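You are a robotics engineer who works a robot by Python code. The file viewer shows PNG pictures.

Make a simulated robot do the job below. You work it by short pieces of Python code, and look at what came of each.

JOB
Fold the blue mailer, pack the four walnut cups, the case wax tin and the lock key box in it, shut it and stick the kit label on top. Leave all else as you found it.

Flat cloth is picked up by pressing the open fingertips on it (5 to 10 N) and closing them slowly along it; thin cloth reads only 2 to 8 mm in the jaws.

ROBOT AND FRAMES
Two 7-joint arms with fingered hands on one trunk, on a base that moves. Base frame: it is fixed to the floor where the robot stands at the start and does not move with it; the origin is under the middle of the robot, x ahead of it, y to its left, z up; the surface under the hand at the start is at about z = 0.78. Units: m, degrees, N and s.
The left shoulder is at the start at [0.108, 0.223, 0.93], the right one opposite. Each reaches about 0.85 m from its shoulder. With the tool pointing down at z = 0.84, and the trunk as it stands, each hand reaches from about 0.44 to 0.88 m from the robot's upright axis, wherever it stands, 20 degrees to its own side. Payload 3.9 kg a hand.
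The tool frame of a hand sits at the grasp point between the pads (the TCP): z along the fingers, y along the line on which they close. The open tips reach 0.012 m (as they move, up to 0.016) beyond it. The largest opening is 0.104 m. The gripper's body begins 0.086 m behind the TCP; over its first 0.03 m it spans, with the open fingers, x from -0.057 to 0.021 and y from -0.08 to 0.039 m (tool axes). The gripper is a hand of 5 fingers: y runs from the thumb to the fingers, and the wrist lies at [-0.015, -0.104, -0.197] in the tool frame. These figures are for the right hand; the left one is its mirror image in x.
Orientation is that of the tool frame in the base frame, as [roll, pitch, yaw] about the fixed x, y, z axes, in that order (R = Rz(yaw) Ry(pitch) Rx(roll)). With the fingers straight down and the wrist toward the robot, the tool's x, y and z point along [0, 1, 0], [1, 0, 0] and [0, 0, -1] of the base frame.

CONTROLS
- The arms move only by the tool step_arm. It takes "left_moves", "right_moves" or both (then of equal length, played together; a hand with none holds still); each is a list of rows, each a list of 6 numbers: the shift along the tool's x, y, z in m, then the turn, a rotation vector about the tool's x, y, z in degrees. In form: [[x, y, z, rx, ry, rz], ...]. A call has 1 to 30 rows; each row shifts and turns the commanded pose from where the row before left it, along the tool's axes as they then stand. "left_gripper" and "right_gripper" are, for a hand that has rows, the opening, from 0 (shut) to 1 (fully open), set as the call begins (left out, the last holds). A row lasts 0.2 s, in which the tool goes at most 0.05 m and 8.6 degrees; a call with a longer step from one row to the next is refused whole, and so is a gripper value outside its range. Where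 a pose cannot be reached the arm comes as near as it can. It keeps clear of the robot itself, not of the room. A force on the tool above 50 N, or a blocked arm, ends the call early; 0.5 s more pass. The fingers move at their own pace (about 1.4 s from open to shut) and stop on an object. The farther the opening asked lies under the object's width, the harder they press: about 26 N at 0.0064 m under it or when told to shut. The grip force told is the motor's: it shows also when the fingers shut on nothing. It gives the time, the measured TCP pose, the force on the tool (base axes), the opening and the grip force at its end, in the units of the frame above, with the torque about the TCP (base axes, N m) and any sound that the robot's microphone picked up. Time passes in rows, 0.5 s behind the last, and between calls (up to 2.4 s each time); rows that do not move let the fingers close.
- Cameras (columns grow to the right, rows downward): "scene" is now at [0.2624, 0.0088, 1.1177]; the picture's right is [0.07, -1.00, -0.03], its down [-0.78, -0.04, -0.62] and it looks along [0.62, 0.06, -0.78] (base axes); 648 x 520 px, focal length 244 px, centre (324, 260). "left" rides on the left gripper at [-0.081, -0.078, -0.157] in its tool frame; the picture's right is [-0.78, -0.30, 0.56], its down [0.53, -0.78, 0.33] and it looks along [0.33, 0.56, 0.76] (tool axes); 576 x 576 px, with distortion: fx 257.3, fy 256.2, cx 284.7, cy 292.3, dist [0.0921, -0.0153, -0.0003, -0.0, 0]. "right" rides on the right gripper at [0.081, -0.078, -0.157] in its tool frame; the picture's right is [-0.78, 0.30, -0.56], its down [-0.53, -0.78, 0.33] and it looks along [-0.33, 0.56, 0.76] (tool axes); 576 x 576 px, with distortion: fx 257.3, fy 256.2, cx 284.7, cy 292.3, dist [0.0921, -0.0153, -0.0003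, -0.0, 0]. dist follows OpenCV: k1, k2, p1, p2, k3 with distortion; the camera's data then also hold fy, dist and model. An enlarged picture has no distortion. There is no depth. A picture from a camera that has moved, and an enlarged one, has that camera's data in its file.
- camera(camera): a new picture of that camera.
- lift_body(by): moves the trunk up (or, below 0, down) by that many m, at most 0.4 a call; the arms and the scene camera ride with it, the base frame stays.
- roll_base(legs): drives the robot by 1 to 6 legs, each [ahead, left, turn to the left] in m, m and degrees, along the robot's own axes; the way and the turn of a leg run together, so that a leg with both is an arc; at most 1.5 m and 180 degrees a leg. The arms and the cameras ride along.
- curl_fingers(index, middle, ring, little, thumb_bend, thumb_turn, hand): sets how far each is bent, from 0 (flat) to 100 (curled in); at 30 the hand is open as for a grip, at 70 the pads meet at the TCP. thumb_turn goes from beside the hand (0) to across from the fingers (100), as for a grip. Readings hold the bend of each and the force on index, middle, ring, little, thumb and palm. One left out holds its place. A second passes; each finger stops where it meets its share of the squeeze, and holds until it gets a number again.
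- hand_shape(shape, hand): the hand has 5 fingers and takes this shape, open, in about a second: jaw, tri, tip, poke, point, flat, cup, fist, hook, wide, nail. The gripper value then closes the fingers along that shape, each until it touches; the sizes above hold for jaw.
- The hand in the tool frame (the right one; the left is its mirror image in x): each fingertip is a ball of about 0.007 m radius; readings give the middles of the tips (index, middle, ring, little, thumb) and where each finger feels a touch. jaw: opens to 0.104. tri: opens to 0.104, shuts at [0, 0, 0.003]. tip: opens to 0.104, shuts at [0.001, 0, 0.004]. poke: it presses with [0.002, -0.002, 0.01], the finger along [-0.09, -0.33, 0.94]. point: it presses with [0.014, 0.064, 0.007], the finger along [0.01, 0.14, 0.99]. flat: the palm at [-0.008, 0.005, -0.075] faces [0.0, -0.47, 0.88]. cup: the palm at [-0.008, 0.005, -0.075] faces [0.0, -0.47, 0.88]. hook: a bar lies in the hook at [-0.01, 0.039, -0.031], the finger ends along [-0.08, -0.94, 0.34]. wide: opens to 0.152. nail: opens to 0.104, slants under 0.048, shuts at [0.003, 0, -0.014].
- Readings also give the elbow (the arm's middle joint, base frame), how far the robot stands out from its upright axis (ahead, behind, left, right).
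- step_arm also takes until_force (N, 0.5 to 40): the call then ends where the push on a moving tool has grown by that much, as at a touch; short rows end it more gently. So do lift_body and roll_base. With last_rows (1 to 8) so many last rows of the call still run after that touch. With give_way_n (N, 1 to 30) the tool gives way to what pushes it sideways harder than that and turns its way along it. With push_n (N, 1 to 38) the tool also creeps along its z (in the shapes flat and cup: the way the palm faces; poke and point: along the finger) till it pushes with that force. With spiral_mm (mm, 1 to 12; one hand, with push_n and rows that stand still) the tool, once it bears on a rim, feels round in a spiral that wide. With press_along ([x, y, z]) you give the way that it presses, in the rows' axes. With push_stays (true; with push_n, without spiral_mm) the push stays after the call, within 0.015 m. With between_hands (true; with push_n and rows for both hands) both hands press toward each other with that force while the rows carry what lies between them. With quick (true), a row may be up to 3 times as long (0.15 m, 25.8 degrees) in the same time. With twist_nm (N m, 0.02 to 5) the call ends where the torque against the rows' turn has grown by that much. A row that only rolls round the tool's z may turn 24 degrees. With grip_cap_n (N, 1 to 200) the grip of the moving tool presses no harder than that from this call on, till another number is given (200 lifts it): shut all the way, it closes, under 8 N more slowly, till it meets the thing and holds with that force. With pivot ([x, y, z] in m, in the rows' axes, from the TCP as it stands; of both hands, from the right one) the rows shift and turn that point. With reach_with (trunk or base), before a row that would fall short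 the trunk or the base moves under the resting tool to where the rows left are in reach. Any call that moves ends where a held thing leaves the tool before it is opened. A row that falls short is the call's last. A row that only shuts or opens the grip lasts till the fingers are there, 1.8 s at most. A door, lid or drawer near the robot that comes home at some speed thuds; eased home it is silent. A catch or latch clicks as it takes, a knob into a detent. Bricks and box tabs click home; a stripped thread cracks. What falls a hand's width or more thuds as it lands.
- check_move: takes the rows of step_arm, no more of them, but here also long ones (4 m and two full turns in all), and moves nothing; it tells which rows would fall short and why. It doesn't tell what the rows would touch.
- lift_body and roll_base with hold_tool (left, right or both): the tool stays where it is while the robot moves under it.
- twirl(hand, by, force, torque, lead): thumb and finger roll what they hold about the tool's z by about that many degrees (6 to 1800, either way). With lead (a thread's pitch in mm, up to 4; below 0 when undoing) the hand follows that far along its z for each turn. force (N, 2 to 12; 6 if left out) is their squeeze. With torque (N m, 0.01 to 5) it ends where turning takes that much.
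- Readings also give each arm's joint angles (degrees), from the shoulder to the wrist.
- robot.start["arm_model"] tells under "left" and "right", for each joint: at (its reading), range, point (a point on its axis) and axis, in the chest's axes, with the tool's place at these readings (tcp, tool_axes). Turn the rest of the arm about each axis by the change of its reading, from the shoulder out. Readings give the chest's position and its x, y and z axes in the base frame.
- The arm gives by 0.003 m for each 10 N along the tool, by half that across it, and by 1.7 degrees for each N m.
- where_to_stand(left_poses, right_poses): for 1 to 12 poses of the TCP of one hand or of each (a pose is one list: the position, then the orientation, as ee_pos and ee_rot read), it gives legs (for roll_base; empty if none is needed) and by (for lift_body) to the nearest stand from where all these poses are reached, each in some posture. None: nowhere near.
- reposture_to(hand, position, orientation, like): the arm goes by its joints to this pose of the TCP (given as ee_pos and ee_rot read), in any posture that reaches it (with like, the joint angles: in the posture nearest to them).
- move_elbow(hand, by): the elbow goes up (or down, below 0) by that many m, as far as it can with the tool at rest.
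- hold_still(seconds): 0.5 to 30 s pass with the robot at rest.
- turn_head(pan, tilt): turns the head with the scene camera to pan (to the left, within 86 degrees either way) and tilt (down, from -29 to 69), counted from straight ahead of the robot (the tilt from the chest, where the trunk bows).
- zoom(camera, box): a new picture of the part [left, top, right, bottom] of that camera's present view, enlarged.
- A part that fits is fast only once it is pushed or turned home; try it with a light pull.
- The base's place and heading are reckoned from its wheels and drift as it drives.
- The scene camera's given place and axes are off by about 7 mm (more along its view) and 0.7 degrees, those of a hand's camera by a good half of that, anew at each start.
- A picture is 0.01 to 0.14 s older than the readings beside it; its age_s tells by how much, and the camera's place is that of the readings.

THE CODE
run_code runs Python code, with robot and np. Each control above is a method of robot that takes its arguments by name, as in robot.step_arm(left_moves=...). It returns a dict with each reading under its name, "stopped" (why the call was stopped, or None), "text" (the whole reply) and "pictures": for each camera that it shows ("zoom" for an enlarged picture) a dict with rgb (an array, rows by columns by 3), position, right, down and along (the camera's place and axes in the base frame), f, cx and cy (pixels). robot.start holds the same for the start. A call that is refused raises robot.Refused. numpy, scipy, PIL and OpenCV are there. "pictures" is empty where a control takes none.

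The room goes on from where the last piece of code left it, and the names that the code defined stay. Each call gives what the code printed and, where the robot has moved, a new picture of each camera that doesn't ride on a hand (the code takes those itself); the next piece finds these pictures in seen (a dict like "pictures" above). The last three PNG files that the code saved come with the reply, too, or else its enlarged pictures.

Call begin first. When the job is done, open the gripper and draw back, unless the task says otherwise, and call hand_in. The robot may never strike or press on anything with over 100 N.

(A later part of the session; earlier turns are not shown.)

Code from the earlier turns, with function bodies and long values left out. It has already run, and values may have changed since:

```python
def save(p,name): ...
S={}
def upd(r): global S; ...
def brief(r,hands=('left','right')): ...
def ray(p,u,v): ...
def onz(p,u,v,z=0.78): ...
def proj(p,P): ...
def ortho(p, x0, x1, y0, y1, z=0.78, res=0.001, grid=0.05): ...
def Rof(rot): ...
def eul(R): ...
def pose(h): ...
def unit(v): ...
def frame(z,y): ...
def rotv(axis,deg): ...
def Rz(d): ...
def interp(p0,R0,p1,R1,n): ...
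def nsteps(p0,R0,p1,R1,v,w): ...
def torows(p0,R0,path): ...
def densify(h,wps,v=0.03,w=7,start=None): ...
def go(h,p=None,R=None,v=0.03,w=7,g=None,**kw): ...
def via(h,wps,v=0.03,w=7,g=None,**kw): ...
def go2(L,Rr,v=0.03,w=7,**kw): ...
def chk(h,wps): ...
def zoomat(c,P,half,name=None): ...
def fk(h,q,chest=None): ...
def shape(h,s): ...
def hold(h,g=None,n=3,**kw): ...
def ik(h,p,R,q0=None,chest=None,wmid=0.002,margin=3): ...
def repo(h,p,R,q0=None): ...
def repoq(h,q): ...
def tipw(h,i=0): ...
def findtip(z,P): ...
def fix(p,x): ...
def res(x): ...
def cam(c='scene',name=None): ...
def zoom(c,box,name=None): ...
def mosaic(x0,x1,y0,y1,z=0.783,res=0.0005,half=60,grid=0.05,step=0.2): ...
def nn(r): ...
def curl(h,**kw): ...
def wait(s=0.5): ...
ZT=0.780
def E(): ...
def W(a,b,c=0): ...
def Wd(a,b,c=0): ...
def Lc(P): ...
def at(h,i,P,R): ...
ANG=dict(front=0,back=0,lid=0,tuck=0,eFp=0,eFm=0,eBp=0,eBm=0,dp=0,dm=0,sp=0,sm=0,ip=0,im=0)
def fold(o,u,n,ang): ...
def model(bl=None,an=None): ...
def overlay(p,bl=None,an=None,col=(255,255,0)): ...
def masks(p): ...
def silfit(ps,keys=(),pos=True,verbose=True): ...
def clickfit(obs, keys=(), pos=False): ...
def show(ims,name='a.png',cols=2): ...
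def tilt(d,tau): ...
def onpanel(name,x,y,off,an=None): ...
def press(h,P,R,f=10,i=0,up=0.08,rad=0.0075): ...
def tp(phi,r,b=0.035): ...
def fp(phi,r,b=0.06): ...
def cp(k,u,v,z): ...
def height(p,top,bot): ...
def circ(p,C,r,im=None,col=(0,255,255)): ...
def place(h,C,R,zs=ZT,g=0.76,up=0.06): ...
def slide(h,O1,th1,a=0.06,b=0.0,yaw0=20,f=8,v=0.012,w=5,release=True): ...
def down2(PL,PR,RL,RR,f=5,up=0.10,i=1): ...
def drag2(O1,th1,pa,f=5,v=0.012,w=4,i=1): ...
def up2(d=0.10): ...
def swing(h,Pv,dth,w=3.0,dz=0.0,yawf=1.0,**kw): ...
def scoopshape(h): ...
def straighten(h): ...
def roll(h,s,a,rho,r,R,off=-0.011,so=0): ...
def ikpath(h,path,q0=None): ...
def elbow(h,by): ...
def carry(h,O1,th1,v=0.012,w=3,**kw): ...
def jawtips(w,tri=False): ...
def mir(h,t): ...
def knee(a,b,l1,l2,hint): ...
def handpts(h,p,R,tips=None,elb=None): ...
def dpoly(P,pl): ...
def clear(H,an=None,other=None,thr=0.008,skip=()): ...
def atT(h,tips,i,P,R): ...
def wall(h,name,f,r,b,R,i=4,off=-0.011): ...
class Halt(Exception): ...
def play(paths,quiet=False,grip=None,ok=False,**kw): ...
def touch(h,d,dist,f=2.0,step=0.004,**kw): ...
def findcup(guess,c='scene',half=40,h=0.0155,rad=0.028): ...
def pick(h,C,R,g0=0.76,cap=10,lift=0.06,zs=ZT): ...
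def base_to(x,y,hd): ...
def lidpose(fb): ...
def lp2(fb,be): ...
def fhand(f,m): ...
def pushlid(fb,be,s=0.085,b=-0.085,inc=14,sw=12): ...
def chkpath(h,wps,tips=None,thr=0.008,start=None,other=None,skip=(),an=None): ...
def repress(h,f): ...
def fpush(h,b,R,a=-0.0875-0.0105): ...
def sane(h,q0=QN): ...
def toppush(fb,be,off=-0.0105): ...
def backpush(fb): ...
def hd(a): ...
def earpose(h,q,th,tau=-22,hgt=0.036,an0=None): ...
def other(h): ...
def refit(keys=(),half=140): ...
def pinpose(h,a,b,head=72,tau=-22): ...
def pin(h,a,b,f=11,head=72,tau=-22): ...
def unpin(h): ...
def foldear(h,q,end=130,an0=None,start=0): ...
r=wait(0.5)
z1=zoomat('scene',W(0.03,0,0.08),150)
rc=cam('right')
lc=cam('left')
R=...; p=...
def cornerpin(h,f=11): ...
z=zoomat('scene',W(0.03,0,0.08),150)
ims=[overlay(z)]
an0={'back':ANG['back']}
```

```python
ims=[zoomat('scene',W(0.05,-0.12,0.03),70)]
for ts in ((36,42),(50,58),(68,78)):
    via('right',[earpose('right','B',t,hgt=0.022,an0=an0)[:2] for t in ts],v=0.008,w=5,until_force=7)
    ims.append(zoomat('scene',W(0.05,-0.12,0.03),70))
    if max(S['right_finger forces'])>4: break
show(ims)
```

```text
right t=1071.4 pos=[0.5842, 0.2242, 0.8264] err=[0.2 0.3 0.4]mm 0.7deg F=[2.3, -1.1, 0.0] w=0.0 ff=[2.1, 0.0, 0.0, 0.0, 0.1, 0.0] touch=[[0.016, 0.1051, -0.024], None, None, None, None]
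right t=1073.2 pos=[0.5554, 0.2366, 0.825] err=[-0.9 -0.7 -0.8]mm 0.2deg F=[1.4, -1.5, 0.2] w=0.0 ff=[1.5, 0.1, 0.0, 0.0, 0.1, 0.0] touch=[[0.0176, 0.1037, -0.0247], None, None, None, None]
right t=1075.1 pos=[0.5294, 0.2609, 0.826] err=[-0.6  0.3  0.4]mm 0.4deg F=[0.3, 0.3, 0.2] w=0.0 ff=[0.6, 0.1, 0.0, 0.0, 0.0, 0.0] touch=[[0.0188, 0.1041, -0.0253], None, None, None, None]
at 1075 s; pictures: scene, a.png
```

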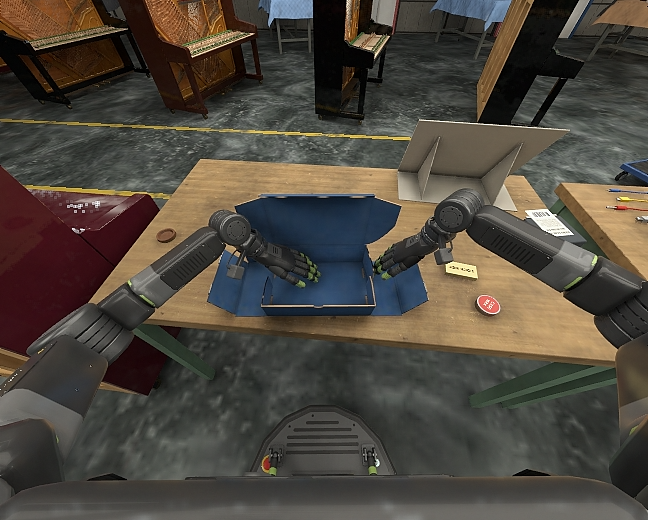

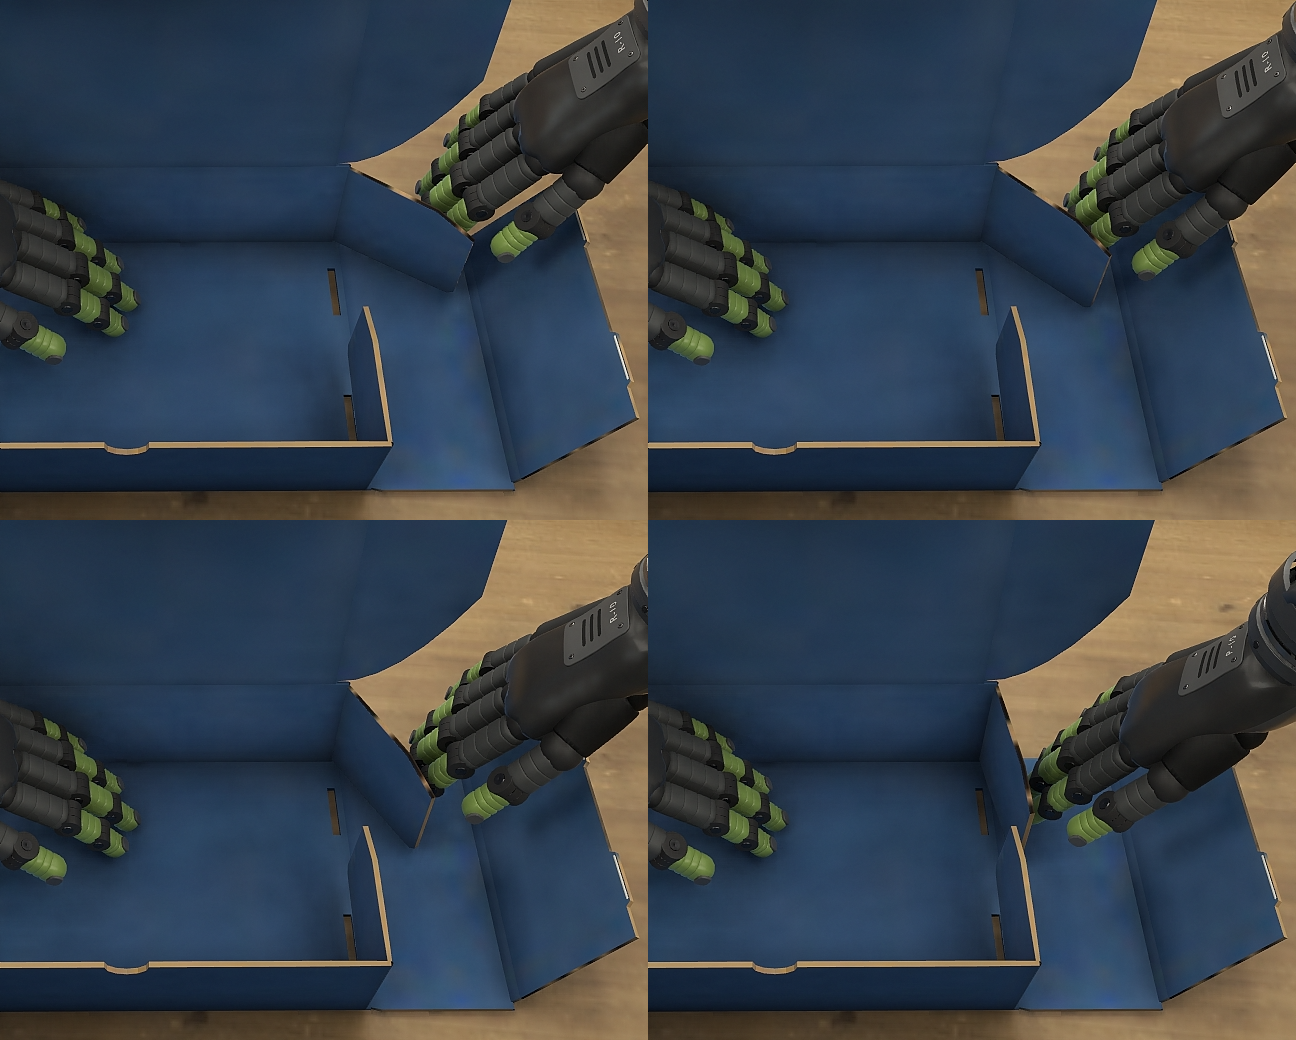

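```python
def ep(h,t,an0): return earpose(h,'B',t,hgt=np.interp(t,[70,100],[0.022,0.04]),an0=an0)
HLc=handpts('left',*pose('left'))
for t in (80,90,100,110,120,128):
    p,R,an=ep('right',t,an0); print(t,clear(handpts('right',p,R),an,HLc,thr=0.008,skip=(('f0d','eBm'),('f1d','eBm'),('f2d','eBm'))))
```

```text
80 {'hands': (138, 'f0d', 'f1d')}
90 {'hands': (129, 'f0d', 'f1d')}
100 {'thd/eFm': 4, 'hands': (119, 'f0d', 'f1d')}
110 {'thd/eFm': 4, 'hands': (108, 'f0d', 'f1d')}
120 {'hands': (98, 'f0d', 'f1d')}
128 {'hands': (89, 'f0d', 'f1d')}
at 1075 s; pictures: none, as the robot has not moved
```

```python
def ep(h,t,an0): return earpose(h,'B',t,hgt=np.interp(t,[65,95],[0.022,0.044]),an0=an0)
def finishB(h,an0,end=129):
    s=1 if h=='left' else -1
    via(h,[ep(h,t,an0)[:2] for t in (85,95,105,115,122,end)],v=0.008,w=5,until_force=7)
    z0=zoomat('scene',W(0.03,s*0.1,0.03),70)
    via(h,[earpose(h,'B',t,hgt=0.046,an0=an0)[:2] for t in (115,100,85,72)],v=0.012,w=6,quiet=True)
    p,R=pose(h); via(h,[(p+Wd(-0.01,s*0.04,0.05),R),(p+Wd(-0.08,s*0.12,0.10),tilt(hd(-s*50),-10))],quiet=True)
    ANG['eB'+('p' if s>0 else 'm')]=90
    return z0
z0=finishB('right',an0)
z=zoomat('scene',W(0.0,-0.1,0.03),60); show([z0,overlay(z)])
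```

```text
right t=1079.3 pos=[0.5043, 0.3352, 0.8488] err=[0.4 1.5 1.2]mm 0.2deg F=[-1.0, -1.9, -1.0] w=0.0958 ff=[0.0, 1.7, 0.1, 0.0, 0.0, 0.1] touch=[None, [-0.0146, 0.1142, -0.0195], None, None, None]
at 1083 s; pictures: scene, a.png
```

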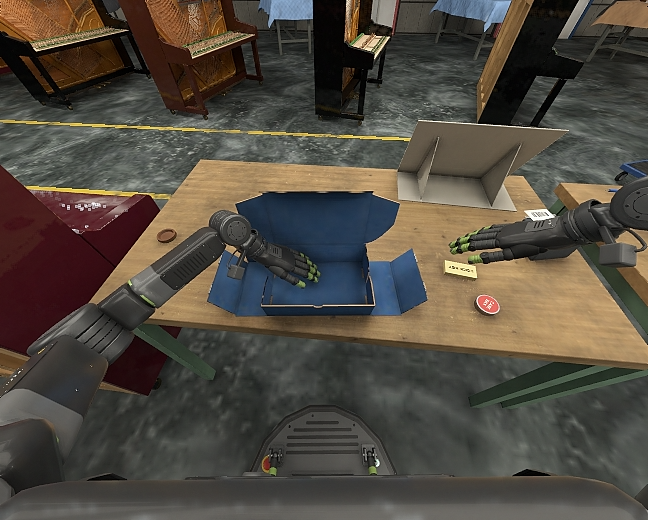

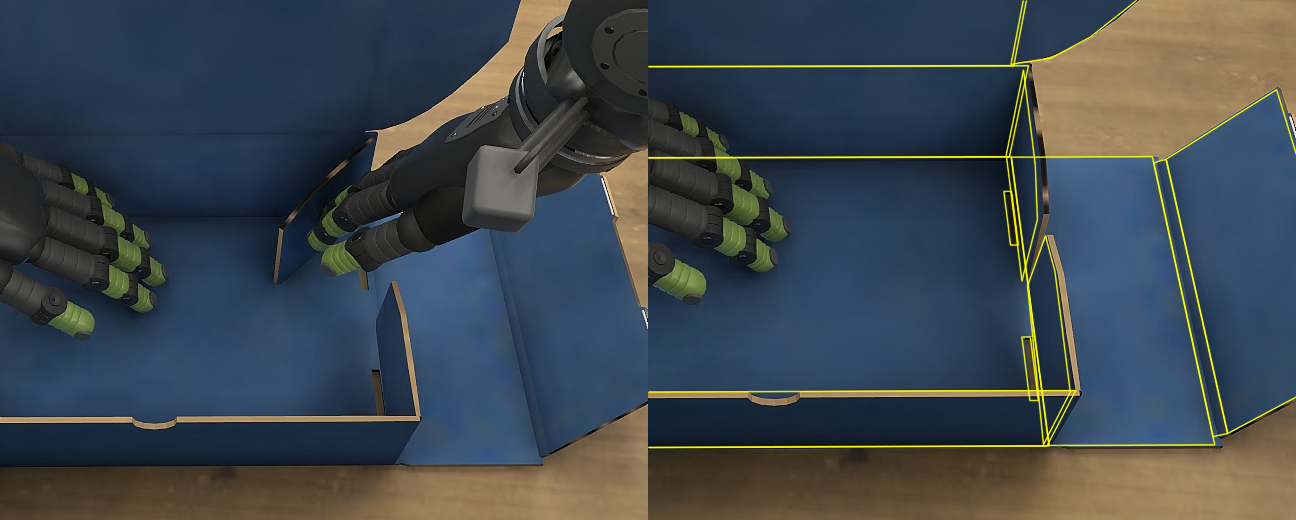

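```python
p,R=pose('left'); go('left',p+Wd(-0.035,0.0,0.02),v=0.01,quiet=True); unpin('left')
z=refit(['back'],170); ims=[overlay(z)]
pin('right',0.0,-0.005)
an0={'back':89}; h='left'; s=1
p,R,_=earpose(h,'B',0,hgt=0.022,an0=an0); n=Wd(1,0)
ap=[(p+n*0.02+Wd(0,0.05,0.10),R),(p+n*0.02,R)]; print('approach',chkpath(h,ap))
via(h,ap[:1],quiet=True); via(h,ap[1:],quiet=True,v=0.02,until_force=5); print(S[h+'_joint angles'])
for ts in ((0,10,20),(30,40),(50,60,72)):
    via(h,[ep(h,t,an0)[:2] for t in ts],v=0.008,w=5,until_force=7)
    if max(S[h+'_finger forces'])>4: raise Halt('jam')
ims.append(finishB(h,an0))
z=zoomat('scene',W(0.0,0.1,0.03),60); show(ims+[overlay(z)])
```

```text
O [0.5083 0.5173 0.78  ] th 359.31 {'back': np.float64(89.5)}
right t=1094.3 pos=[0.4672, 0.4175, 0.8105] err=[-0.1  0.1  7.7]mm 0.5deg F=[-0.2, -0.6, 1.7] w=0.0958 ff=[0.0, 2.5, 0.0, 0.0, 0.1, 0.0] touch=[None, [-0.0114, 0.1081, -0.0148], None, None, None]
  NOTE: ["stopped in row 6 (right hand): the force on the tool changed by as much as was asked; the commanded pose now lies on the row's line, as far along as the tool got"]
[-0.2, -0.4, 8.8]
[0.0041 0.0015 0.0076] [0.0, 8.0, 0.1, 0.0, 0.0, 0.1] [65.3, 34.3, -76.5, 107.8, 67.0, -77.4, -2.3]
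approach {}
[69.5, 29.5, -50.8, 49.3, 72.2, -94.5, -87.4]
left t=1106.7 pos=[0.6062, 0.8115, 0.827] err=[-1.2  2.5  0.3]mm 0.3deg F=[0.4, 0.1, 0.0] w=0.0 ff=[1.1, 0.0, 0.0, 0.1, 0.0, 0.0] touch=[[-0.0164, 0.1045, -0.0234], None, None, None, None]
left t=1109.0 pos=[0.5685, 0.8027, 0.8262] err=[-0.6  1.2 -0.9]mm 0.2deg F=[0.7, 0.9, -0.6] w=0.0 ff=[1.0, 0.0, 0.0, 0.1, 0.0, 0.0] touch=[[-0.0168, 0.1048, -0.0235], None, None, None, None]
left t=1111.9 pos=[0.5196, 0.772, 0.8333] err=[ 2.2 -0.8  0.6]mm 0.5deg F=[-0.1, 0.3, -0.2] w=0.0 ff=[0.7, 0.0, 0.0, 0.0, 0.0, 0.0] touch=[[-0.0157, 0.1036, -0.0223], None, None, None, None]
left t=1116.3 pos=[0.4802, 0.6941, 0.851] err=[-2.2  0.9  1.5]mm 0.4deg F=[-0.8, 0.8, 0.0] w=0.0 ff=[0.1, 1.4, 0.0, 0.0, 0.1, 0.0] touch=[None, [0.0129, 0.1135, -0.0177], None, None, None]
at 1121 s; pictures: scene, a.png
```

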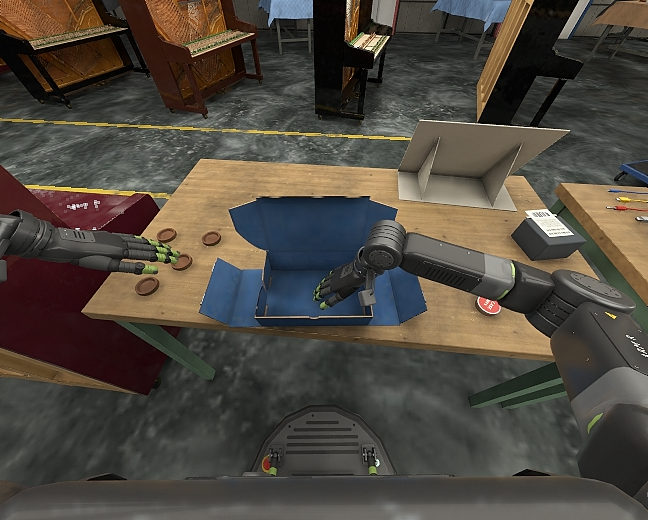

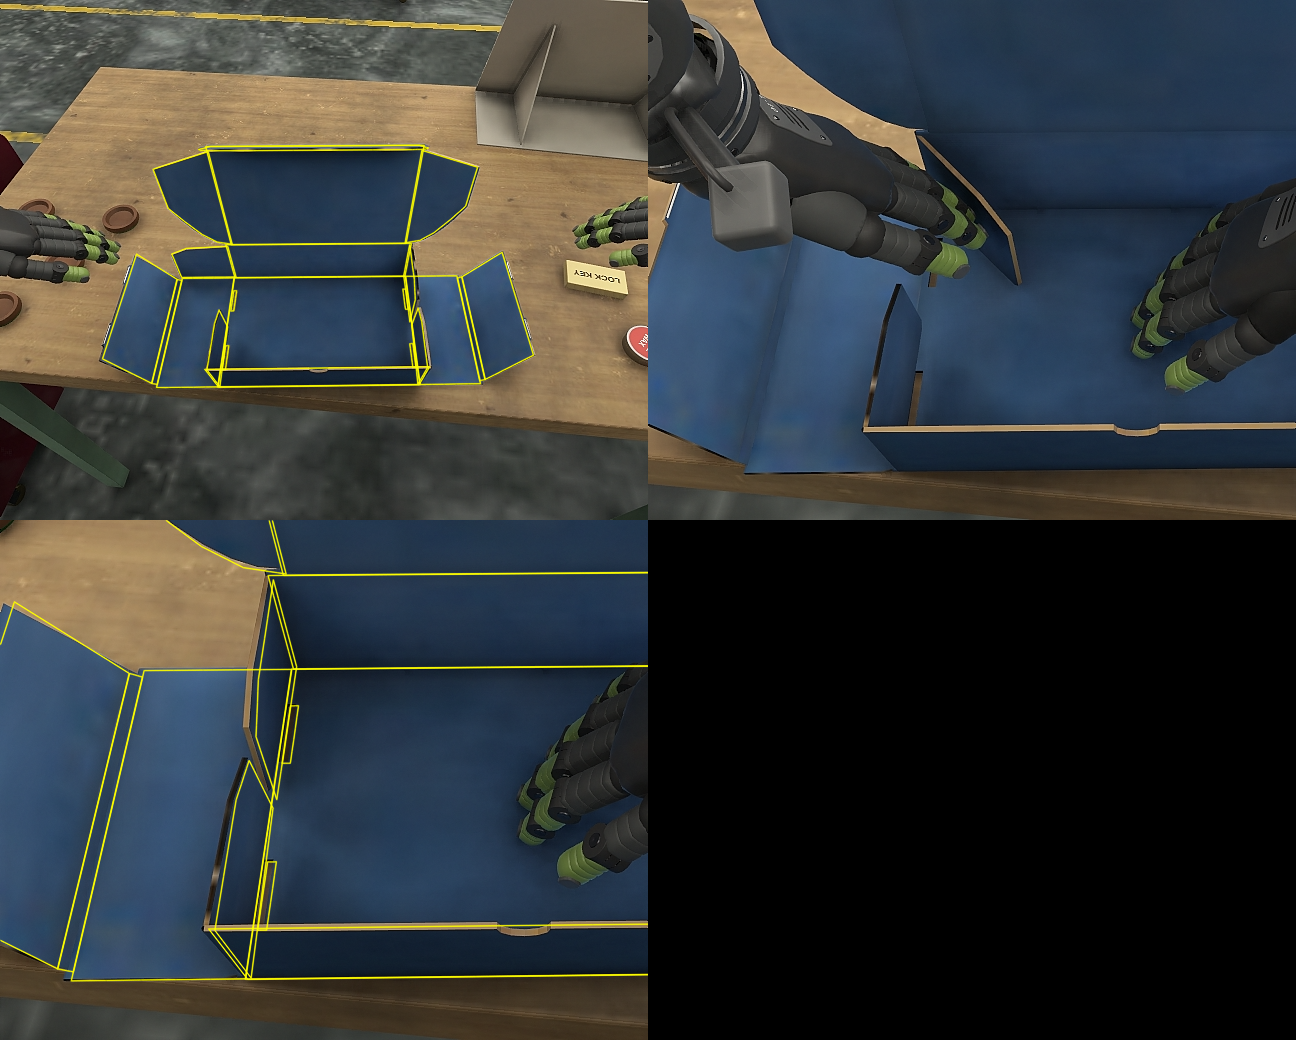

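```python
Rl=tilt(hd(-50),5)
def fw(f): return at('left',1,onpanel('front',0.06,0.08,-0.011,{'front':f}),Rl),Rl
print(chkpath('left',[(fw(65)[0]+[0,0.03,0.08],Rl),fw(65)],other=handpts('right',*pose('right')))); ikpath('left',[(fw(65)[0]+[0,0.03,0.08],Rl),fw(65),fw(92)])
via('left',[(fw(60)[0]+[0,0.05,0.08],Rl),fw(60)],quiet=True)
via('left',[fw(f) for f in (70,78,84,88,91)],v=0.004,until_force=4)
via('left',[fw(60),(fw(60)[0]+[0.03,0.15,0.10],Rl)],quiet=True)
z=zoomat('scene',W(-0.03,0.05,0.03),80); ANG['front']=90; show([z,overlay(z)])
```

```text
{'hands': 105, 'f2d/front': 2, 'f3d/front': 3, 'f3d/eFp': 4}
[0.313 0.702 0.885] [-21. 117. -12. 141. 114.  -4. -30.] 32.5 10.3 elbow [0.18 1.03 1.26]
[0.313 0.672 0.805] [-21.  34.   2. 141.  55. -72. -24.] 19.6 5.1 elbow [0.01 0.92 0.89]
[0.339 0.672 0.815] [-13.  43.  -5. 141.  54. -69. -13.] 12.7 3.3 elbow [0.06 0.96 0.91]
left t=1122.3 pos=[0.3476, 0.7748, 0.8991] err=[ 39.  102.7  97.8]mm 4.4deg F=[-0.6, -1.0, 0.0] w=0.0 ff=[0.1, 0.0, 0.0, 0.1, 0.1, 0.0] touch=None
  NOTE: ['left hand out of reach, approached as far as the arm can: row 6 (row 6: joint 4 at its end (1 is at the shoulder); short by 0.011 m and 1.0 degrees)']
Traceback (most recent call last):
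  File "code96", line 5, in <module>
    via('left',[(fw(60)[0]+[0,0.05,0.08],Rl),fw(60)],quiet=True)
    ~~~^^^^^^^^^^^^^^^^^^^^^^^^^^^^^^^^^^^^^^^^^^^^^^^^^^^^^^^^^
  File "code7", line 50, in via
    return play({h:densify(h,wps,v,w)},grip=None if g is None else {h:g},**kw)
  File "code50", line 11, in play
    if bad: raise Halt(str(r['stopped']))
            ^^^^^^^^^^^^^^^^^^^^^^^^^^^^^
Halt: None
at 1122 s; pictures: scene
```

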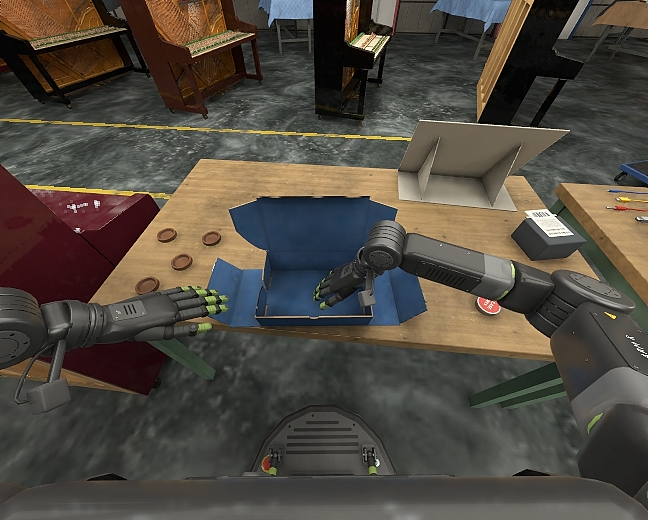

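```python
_p3=play
def play(paths,quiet=False,grip=None,ok=False,check=True,**kw):
    if check:
        for h,pa in paths.items():
            idx=np.unique(np.linspace(0,len(pa)-1,min(len(pa),28)).round().astype(int))
            t=robot.check_move(**{h+'_moves':torows(*pose(h),[pa[i] for i in idx])})['text']
            if not t.startswith('every row is in reach'): raise Halt('precheck '+h+': '+t[:400])
    return _p3(paths,quiet=quiet,grip=grip,ok=ok,**kw)
Rl=tilt(hd(-84),-8)
def fw(f): return at('left',3,onpanel('front',0.062,0.09,-0.011,{'front':f}),Rl),Rl
print(chkpath('left',[(fw(62)[0]+[0,0.05,0.06],Rl),fw(62)],other=handpts('right',*pose('right'))),clear(handpts('left',*fw(91)),{'front':91})); ikpath('left',[(fw(62)[0]+[0,0.05,0.06],Rl),fw(62),fw(92)])
via('left',[(fw(62)[0]+[0,0.05,0.06],Rl),fw(62)],quiet=True)
via('left',[fw(f) for f in (70,78,84,88,92)],v=0.004,until_force=4)
via('left',[fw(62),(fw(62)[0]+[0.03,0.12,0.10],Rl)],quiet=True)
z=zoomat('scene',W(-0.03,0.05,0.03),80); ANG['front']=90; show([z,overlay(z)])
```

```text
{'hands': 109} {'f3d/front': 0}
[0.322 0.733 0.868] [ 43.  82. -54. 141.  90. -60. -31.] 0.0 0.0 elbow [0.15 1.05 1.1 ]
[0.322 0.683 0.808] [ 42.  69. -65. 138.  71. -59. -21.] 0.0 0.0 elbow [0.2  1.03 1.04]
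[0.352 0.682 0.821] [ 50.  67. -67. 134.  77. -61. -23.] 0.0 0.0 elbow [0.22 1.02 1.05]
left t=1128.2 pos=[0.3528, 0.6825, 0.8202] err=[ 1.   0.3 -0.5]mm 0.6deg F=[-0.4, 0.6, -0.9] w=0.0 ff=[0.0, 0.0, 0.1, 0.4, 0.0, 0.1] touch=[None, None, None, [0.0605, 0.0747, -0.0369], None]
at 1130 s; pictures: scene, a.png
```

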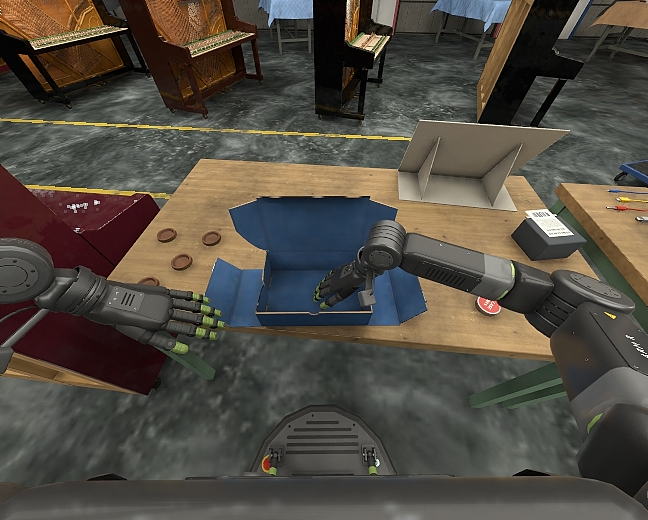

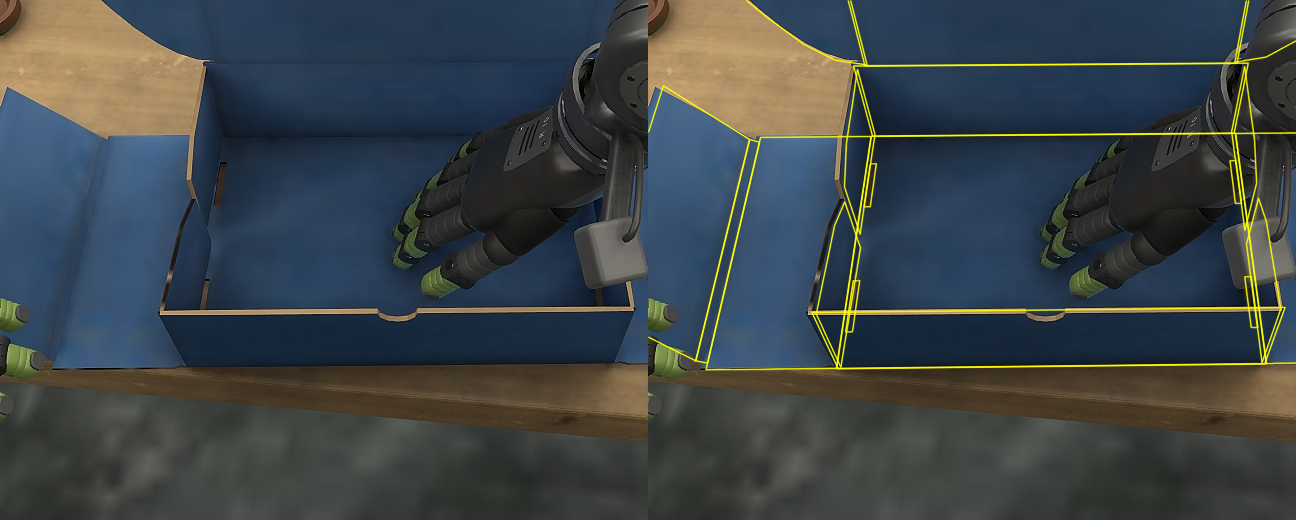

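```python
go('left',[0.46,0.88,0.95],tilt(hd(-70),15),quiet=True); shape('left','jaw'); hold('left',1.0,6); print(S['left_fingertips'])
def sn(h): return 'p' if h=='left' else 'm'
def sg(h): return 1 if h=='left' else -1
AT=-0.008
def rootpush(h,sig,rho,r=0.02,tau=50,head=80):
    an={'s'+sn(h):sig,'i'+sn(h):rho}; R=tilt(hd(-sg(h)*head),tau)
    return atT(h,jawtips(0.104),4,onpanel('i'+sn(h),r,AT,-0.011,an),R),R,an
def outpush(h,sig,r=0.062,tau=52,head=82,w=0.104):
    an={'s'+sn(h):sig}; R=tilt(hd(-sg(h)*head),tau)
    return atT(h,jawtips(w),4,onpanel('s'+sn(h),r,AT,-0.0115,an),R),R,an
def pinchpose(h,rho,sig=90,rf=0.05,head=86):
    an={'s'+sn(h):sig,'i'+sn(h):rho}; ht=np.interp(rho,[90,120,150,180],[0.06,0.05,0.04,0.032])
    T=onpanel('s'+sn(h),ht,AT,-0.0115,an); Fp=onpanel('i'+sn(h),rf,AT,-0.0105,an); d=Fp-T
    w=np.linalg.norm(d)-0.0145; tau=np.degrees(np.arctan2(d[2],np.linalg.norm(d[:2]))); R=tilt(hd(-sg(h)*head),tau)
    return atT(h,jawtips(w),4,T,R),R,an,w,tau
HR=handpts('right',*pose('right')); h='left'; path=[]
for sig in (0,30,60,75):
    p,R,an=rootpush(h,sig,60+min(sig,15)); path.append((p,R)); print('root',sig,clear(handpts(h,p,R,jawtips(0.104)),an,HR))
for sig in (30,45,90):
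    p,R,an=outpush(h,sig); an['ip']=62; path.append((p,R)); print('out',sig,clear(handpts(h,p,R,jawtips(0.104)),an,HR))
for rho in (60,90,120,150,180):
    p,R,an,w,tau=pinchpose(h,rho); path.append((p,R)); print('pinch',rho,round(w,3),round(tau),clear(handpts(h,p,R,jawtips(w)),an,HR,thr=0.005))
ikpath(h,path)
```

```text
[[-0.0057, 0.0587, 0.0026], [0.0105, 0.0586, 0.0042], [0.028, 0.0589, 0.0007], [0.0429, 0.0572, -0.0194], [0.0, -0.0598, 0.0019]]
root 0 {'th0/ip': 2, 'thd/ip': -1, 'th1/ip': -1, 'hands': (153, 'f0d', 'f0p')}
root 30 {'thd/ip': -1, 'hands': (151, 'f0d', 'f0p')}
root 60 {'thd/ip': -1, 'hands': (135, 'f0d', 'palm')}
root 75 {'thd/ip': 0, 'hands': (117, 'f0d', 'palm')}
out 30 {'thd/sp': -7, 'th1/sp': -6, 'thd/kp': -7, 'th1/kp': -9, 'palm/ip': 7, 'thd/ip': -5, 'th1/ip': -7, 'f3p/ip': 8, 'hands': (116, 'f0d', 'f0p')}
out 45 {'thd/sp': -2, 'th1/sp': -2, 'thd/kp': -2, 'th1/kp': -3, 'f0p/ip': 5, 'thd/ip': 1, 'f3d/ip': 3, 'th1/ip': -1, 'f3p/ip': 4, 'hands': (116, 'f0d', 'f0p')}
out 90 {'thd/eFp': 5, 'thd/sp': 0, 'hands': (101, 'f0d', 'f0p')}
pinch 60 0.065 48 {'thd/eFp': 4, 'thd/sp': 0, 'f2d/ip': 3, 'f0d/ip': -2, 'f1d/ip': -2, 'hands': (93, 'f0d', 'f0p')}
pinch 90 0.06 27 {'thd/eFp': 4, 'thd/sp': 0, 'f2d/ip': 2, 'f0d/ip': -2, 'f1d/ip': -2, 'hands': (70, 'f0d', 'f0p')}
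pinch 120 0.054 14 {'thd/eFp': 4, 'thd/sp': 0, 'f2d/ip': 1, 'f0d/ip': -2, 'f1d/ip': -2, 'hands': (64, 'f0d', 'f0p')}
pinch 150 0.038 3 {'thd/eFp': 4, 'thd/sp': 0, 'f2d/ip': -1, 'f0d/ip': -1, 'f3d/ip': 5, 'f1d/ip': -2, 'hands': (70, 'f1p', 'f0p')}
pinch 180 0.015 -6 {'f0d/eFp': 5, 'thd/eFp': 4, 'f3d/eBp': 5, 'thd/sp': 0, 'th1/sp': 5, 'f2d/ip': -2, 'f0d/ip': -1, 'f3d/ip': -2, 'f1d/ip': -2, 'hands': (80, 'f1p', 'f0p')}
[0.509 0.717 0.845] [ 17.  34.  -3.  81. 120. -83. -85.] 0.0 0.0 elbow [0.19 0.91 0.88]
[0.509 0.689 0.898] [ 18.  34.  -2.  91. 118. -79. -75.] 0.0 0.0 elbow [0.19 0.91 0.89]
[0.508 0.645 0.927] [ 20.  32.  -5.  98. 114. -73. -67.] 0.0 0.0 elbow [0.2  0.9  0.88]
[0.508 0.619 0.932] [ 21.  30.  -7. 101. 112. -70. -65.] 0.0 0.0 elbow [0.21 0.89 0.88]
[0.507 0.674 0.852] [ 18.  31.  -5.  84. 119. -81. -83.] 0.0 0.0 elbow [0.19 0.89 0.87]
[0.507 0.666 0.867] [ 18.  31.  -5.  87. 118. -79. -80.] 0.0 0.0 elbow [0.19 0.89 0.87]
[0.506 0.626 0.893] [ 19.  28.  -7.  94. 115. -74. -74.] 0.0 0.0 elbow [0.2  0.88 0.87]
[0.503 0.635 0.874] [ 22.  32. -12.  90. 116. -77. -77.] 0.0 0.0 elbow [0.21 0.9  0.88]
[0.504 0.628 0.862] [ 33.  43. -30.  98. 106. -68. -63.] 0.0 0.0 elbow [0.24 0.94 0.94]
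[0.504 0.628 0.844] [ 45.  47. -48. 101.  99. -63. -53.] 0.0 0.0 elbow [0.27 0.96 0.98]
[0.503 0.634 0.827] [ 56.  48. -62. 101.  93. -63. -45.] 0.0 0.0 elbow [0.29 0.96 1.01]
[0.503 0.645 0.816] [ 63.  47. -71. 101.  89. -65. -39.] 0.0 0.0 elbow [0.31 0.96 1.03]
at 1134 s; pictures: scene
```

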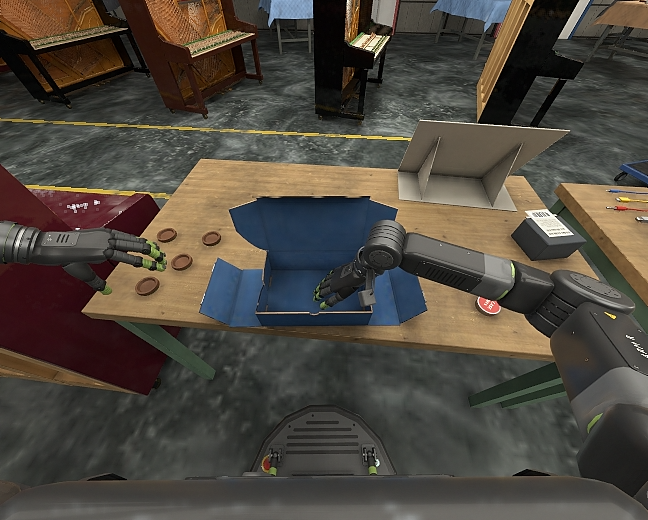

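```python
import inspect
z=zoomat('scene',W(0.03,0,0.08),200); l=cam('left'); r=cam('right')
show([overlay(z),overlay(l),z,overlay(r)],'a.png',2)
```

```text
at 1134 s; pictures: a.png
```

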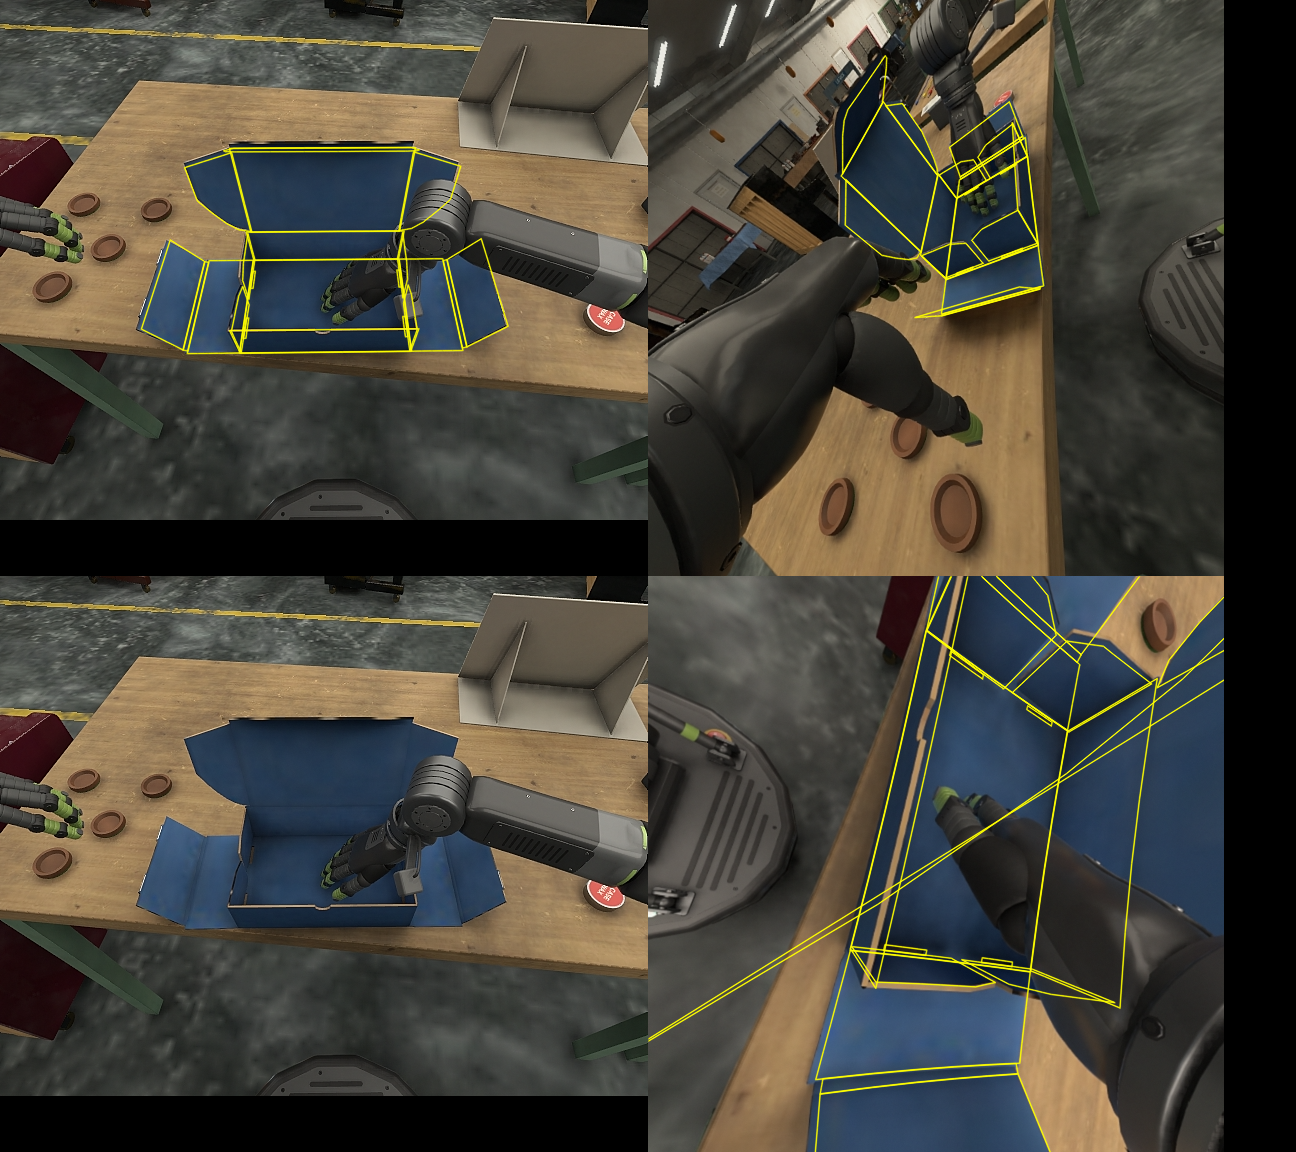

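```python
h='left'
print(S['right_wrist_force'],S['left_ee_pos'])
for tau in (50,55,60):
    print('tau',tau)
    for sig in (0,15,30,45,60,75):
        p,R,an=rootpush(h,sig,60+min(sig,15),tau=tau)
        H=handpts(h,p,R,mir(h,jawtips(0.104)))
        print(sig,np.round(Lc(p+R@mir(h,jawtips(0.104)[4])),3),clear(H,an,handpts('right',*pose('right')),0.008), round(min(H[0][:,2]-H[1]-ZT),3))
```

```text
[-0.9, -0.3, 12.0] [0.4596, 0.8802, 0.95]
tau 50
0 [-0.008  0.236  0.018] {'th0/ip': 2, 'thd/ip': -1, 'th1/ip': -1, 'hands': (152, 'f2d', 'f0p')} 0.01
15 [-0.008  0.223  0.049] {'thd/ip': 0, 'hands': (151, 'f1d', 'f0p')} 0.041
30 [-0.008  0.208  0.071] {'thd/ip': -1, 'hands': (150, 'f1d', 'f0p')} 0.063
45 [-0.008  0.187  0.089] {'thd/ip': 0, 'hands': (145, 'f1d', 'f0p')} 0.08
60 [-0.008  0.163  0.1  ] {'thd/ip': -1, 'hands': (133, 'f2d', 'palm')} 0.092
75 [-0.008  0.137  0.105] {'thd/ip': 0, 'hands': (116, 'f2d', 'palm')} 0.097
tau 55
0 [-0.008  0.236  0.018] {'th0/ip': 7, 'thd/ip': -1, 'th1/ip': 2, 'hands': (161, 'f1d', 'f0p')} 0.01
15 [-0.008  0.223  0.049] {'thd/ip': 0, 'hands': (161, 'f1d', 'f0p')} 0.041
30 [-0.008  0.208  0.071] {'thd/ip': -1, 'hands': (160, 'f1d', 'f0p')} 0.063
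45 [-0.008  0.187  0.089] {'thd/ip': 0, 'hands': (155, 'f1d', 'f0p')} 0.08
60 [-0.008  0.163  0.1  ] {'thd/ip': -1, 'hands': (143, 'f1d', 'palm')} 0.092
75 [-0.008  0.137  0.105] {'thd/ip': 0, 'hands': (125, 'f1d', 'palm')} 0.097
tau 60
0 [-0.008  0.236  0.018] {'thd/ip': -1, 'th1/ip': 4, 'hands': (171, 'f1d', 'f0p')} 0.01
15 [-0.008  0.223  0.049] {'thd/ip': 0, 'hands': (171, 'f1d', 'f0p')} 0.041
30 [-0.008  0.208  0.071] {'thd/ip': -1, 'hands': (170, 'f1d', 'f0p')} 0.063
45 [-0.008  0.187  0.089] {'thd/ip': 0, 'hands': (165, 'f1d', 'f0p')} 0.08
60 [-0.008  0.163  0.1  ] {'thd/ip': -1, 'hands': (153, 'f1d', 'palm')} 0.092
75 [-0.008  0.137  0.105] {'thd/ip': 0, 'hands': (130, 'thd', 'f0p')} 0.097
at 1134 s; pictures: none, as the robot has not moved
```

```python
h='left'; repress('right',14)
p,R,an=rootpush(h,0,60,tau=57)
wp=[(p+Wd(0,0.05,0.07),R),(p+Wd(0,0.035,0.0),R),(p+Wd(0,0.012,-0.002),R)]
print(chkpath(h,wp,thr=0.008))
# cups clearance
H=handpts(h,*wp[1]); 
for c in [(0.53,0.99),(0.72,0.865),(0.625,0.93)]:
    d=np.hypot(H[0][:,0]-c[0],H[0][:,1]-c[1])-0.028; dz=H[0][:,2]-ZT-0.016
    print(round(min(np.hypot(np.maximum(d,0),np.maximum(dz,0))-H[1]),3))
via(h,wp[:1],v=0.03); via(h,wp[1:],v=0.012,until_force=6)
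print(S['left_joint angles'],S['left_elbow'] if 'left_elbow' in S else '')
z=zoomat('scene',W(0.0,0.2,0.05),130); l=cam('left')
show([z,overlay(l)],'a.png',2)
```

```text
[-1.0, -0.6, 13.5]
{'thd/table': 7}
0.028
0.173
0.091
left t=1138.2 pos=[0.511, 0.7718, 0.9179] err=[ 2.5 -1.6 -1.3]mm 0.2deg F=[-0.3, 0.1, -0.6] w=0.1042 ff=[0.0, 0.1, 0.0, 0.0, 0.0, 0.0] touch=None
left t=1142.6 pos=[0.5087, 0.739, 0.8502] err=[0.6 3.6 3. ]mm 0.2deg F=[-0.1, -0.3, -0.5] w=0.1042 ff=[0.0, 0.0, 0.0, 0.0, 0.0, 0.0] touch=None
[18.6, 45.3, -17.3, 75.9, 143.1, -78.5, -98.4] [0.1901, 0.9599, 0.9202]
at 1143 s; pictures: scene, a.png
```

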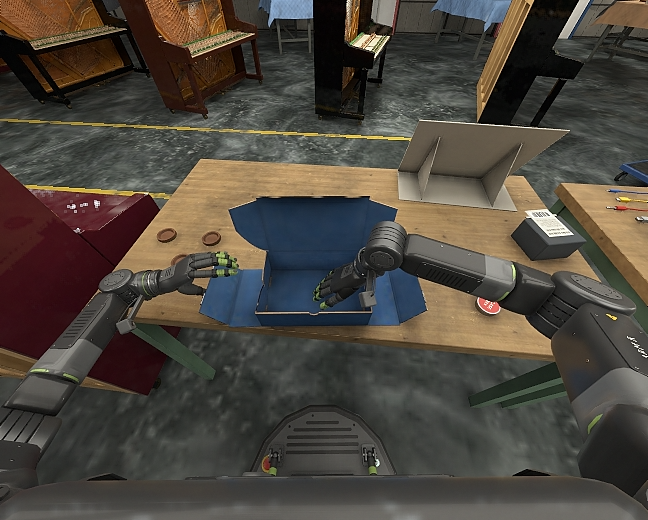

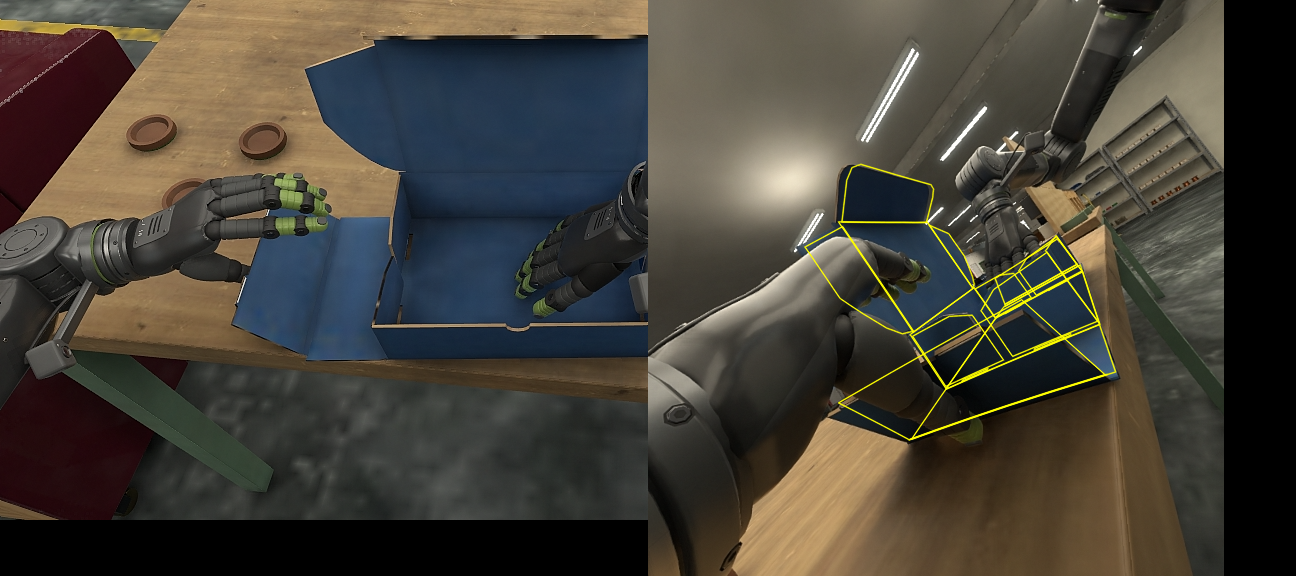

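```python
h='left'
wp=[rootpush(h,s,60+min(s,15),tau=57)[:2] for s in (0,5,10,15,20,25,30,35)]
via(h,wp,v=0.008,until_force=8)
print(np.round(Lc(tipw(h,4)),4),S['left_finger forces'],S['right_wrist_force'])
z=zoomat('scene',W(0.0,0.2,0.05),130); l=cam('left')
an={'sp':35,'ip':70}
a=dict(ANG);a.update(an)
show([z,overlay(z,an=a),l,overlay(l,an=a)],'a.png',2)
```

```text
left t=1146.7 pos=[0.5071, 0.6881, 0.9061] err=[-0.4 -1.  -2.3]mm 0.3deg F=[-0.3, 1.6, -0.9] w=0.0969 ff=[0.0, 0.1, 0.0, 0.1, 1.6, 0.0] touch=[None, None, None, None, [-0.001, -0.0559, 0.0081]]
[-0.0082  0.2004  0.0762] [0.0, 0.1, 0.0, 0.1, 1.6, 0.0] [-0.7, 0.7, 13.1]
at 1147 s; pictures: scene, a.png
```

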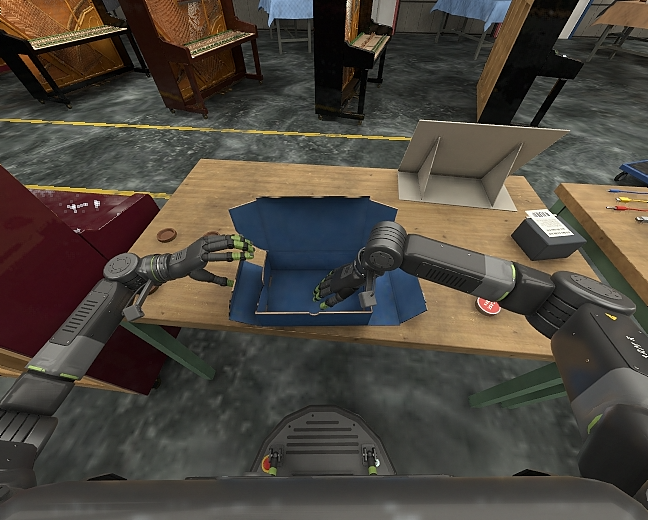

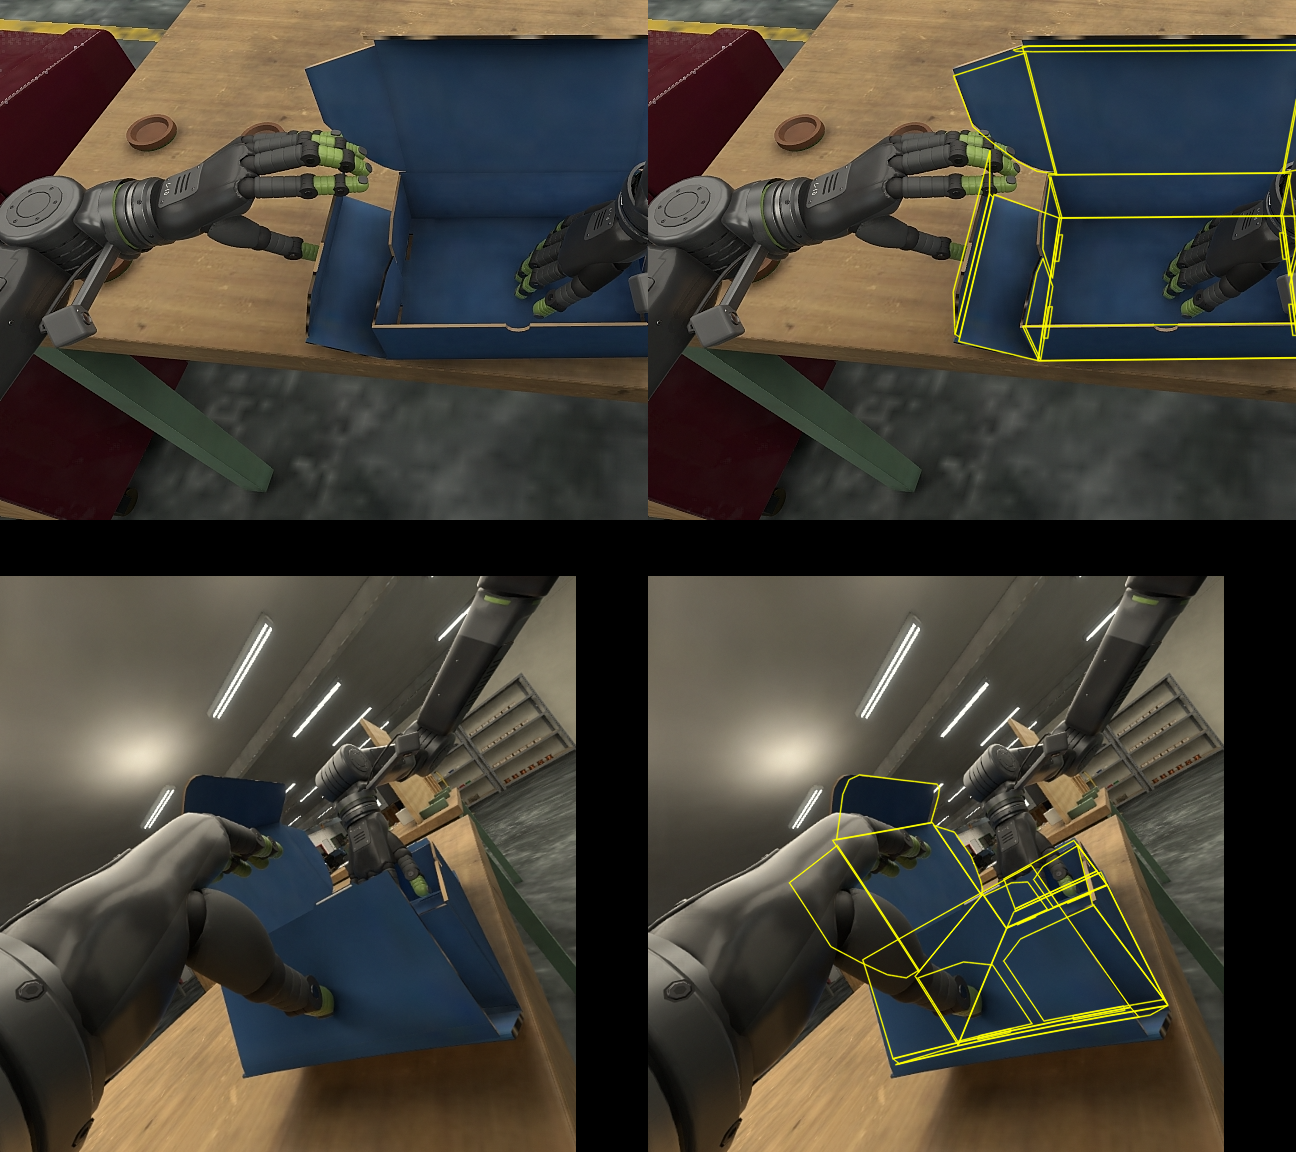

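```python
h='left'
print(clear(handpts('right',*pose('right')),{'sp':88,'ip':80},None,0.02))
wp=[rootpush(h,s,75,tau=57)[:2] for s in (40,47,54,61,68,75,80,85)]
via(h,wp,v=0.008,until_force=8)
print(np.round(Lc(tipw(h,4)),4),S['left_finger forces'],S['right_wrist_force'])
z=zoomat('scene',W(0.0,0.15,0.05),110); l=cam('left'); r=cam('right')
an={'sp':85,'ip':75}
a=dict(ANG);a.update(an)
show([z,overlay(z,an=a),l,overlay(r,an=a)],'a.png',2)
```

```text
{'f2d/bottom': 3, 'f0d/bottom': 4, 'f1d/bottom': -4, 'f2d/table': 6, 'f0d/table': 7, 'f1d/table': -1}
left t=1152.8 pos=[0.5074, 0.606, 0.9361] err=[ 0.9 -0.9  0.5]mm 0.5deg F=[0.3, -0.1, 0.0] w=0.1037 ff=[0.0, 0.1, 0.1, 0.1, 0.0, 0.0] touch=None
[-0.0066  0.1182  0.1054] [0.0, 0.1, 0.1, 0.1, 0.0, 0.0] [-0.2, 0.4, 13.3]
at 1153 s; pictures: scene, a.png
```

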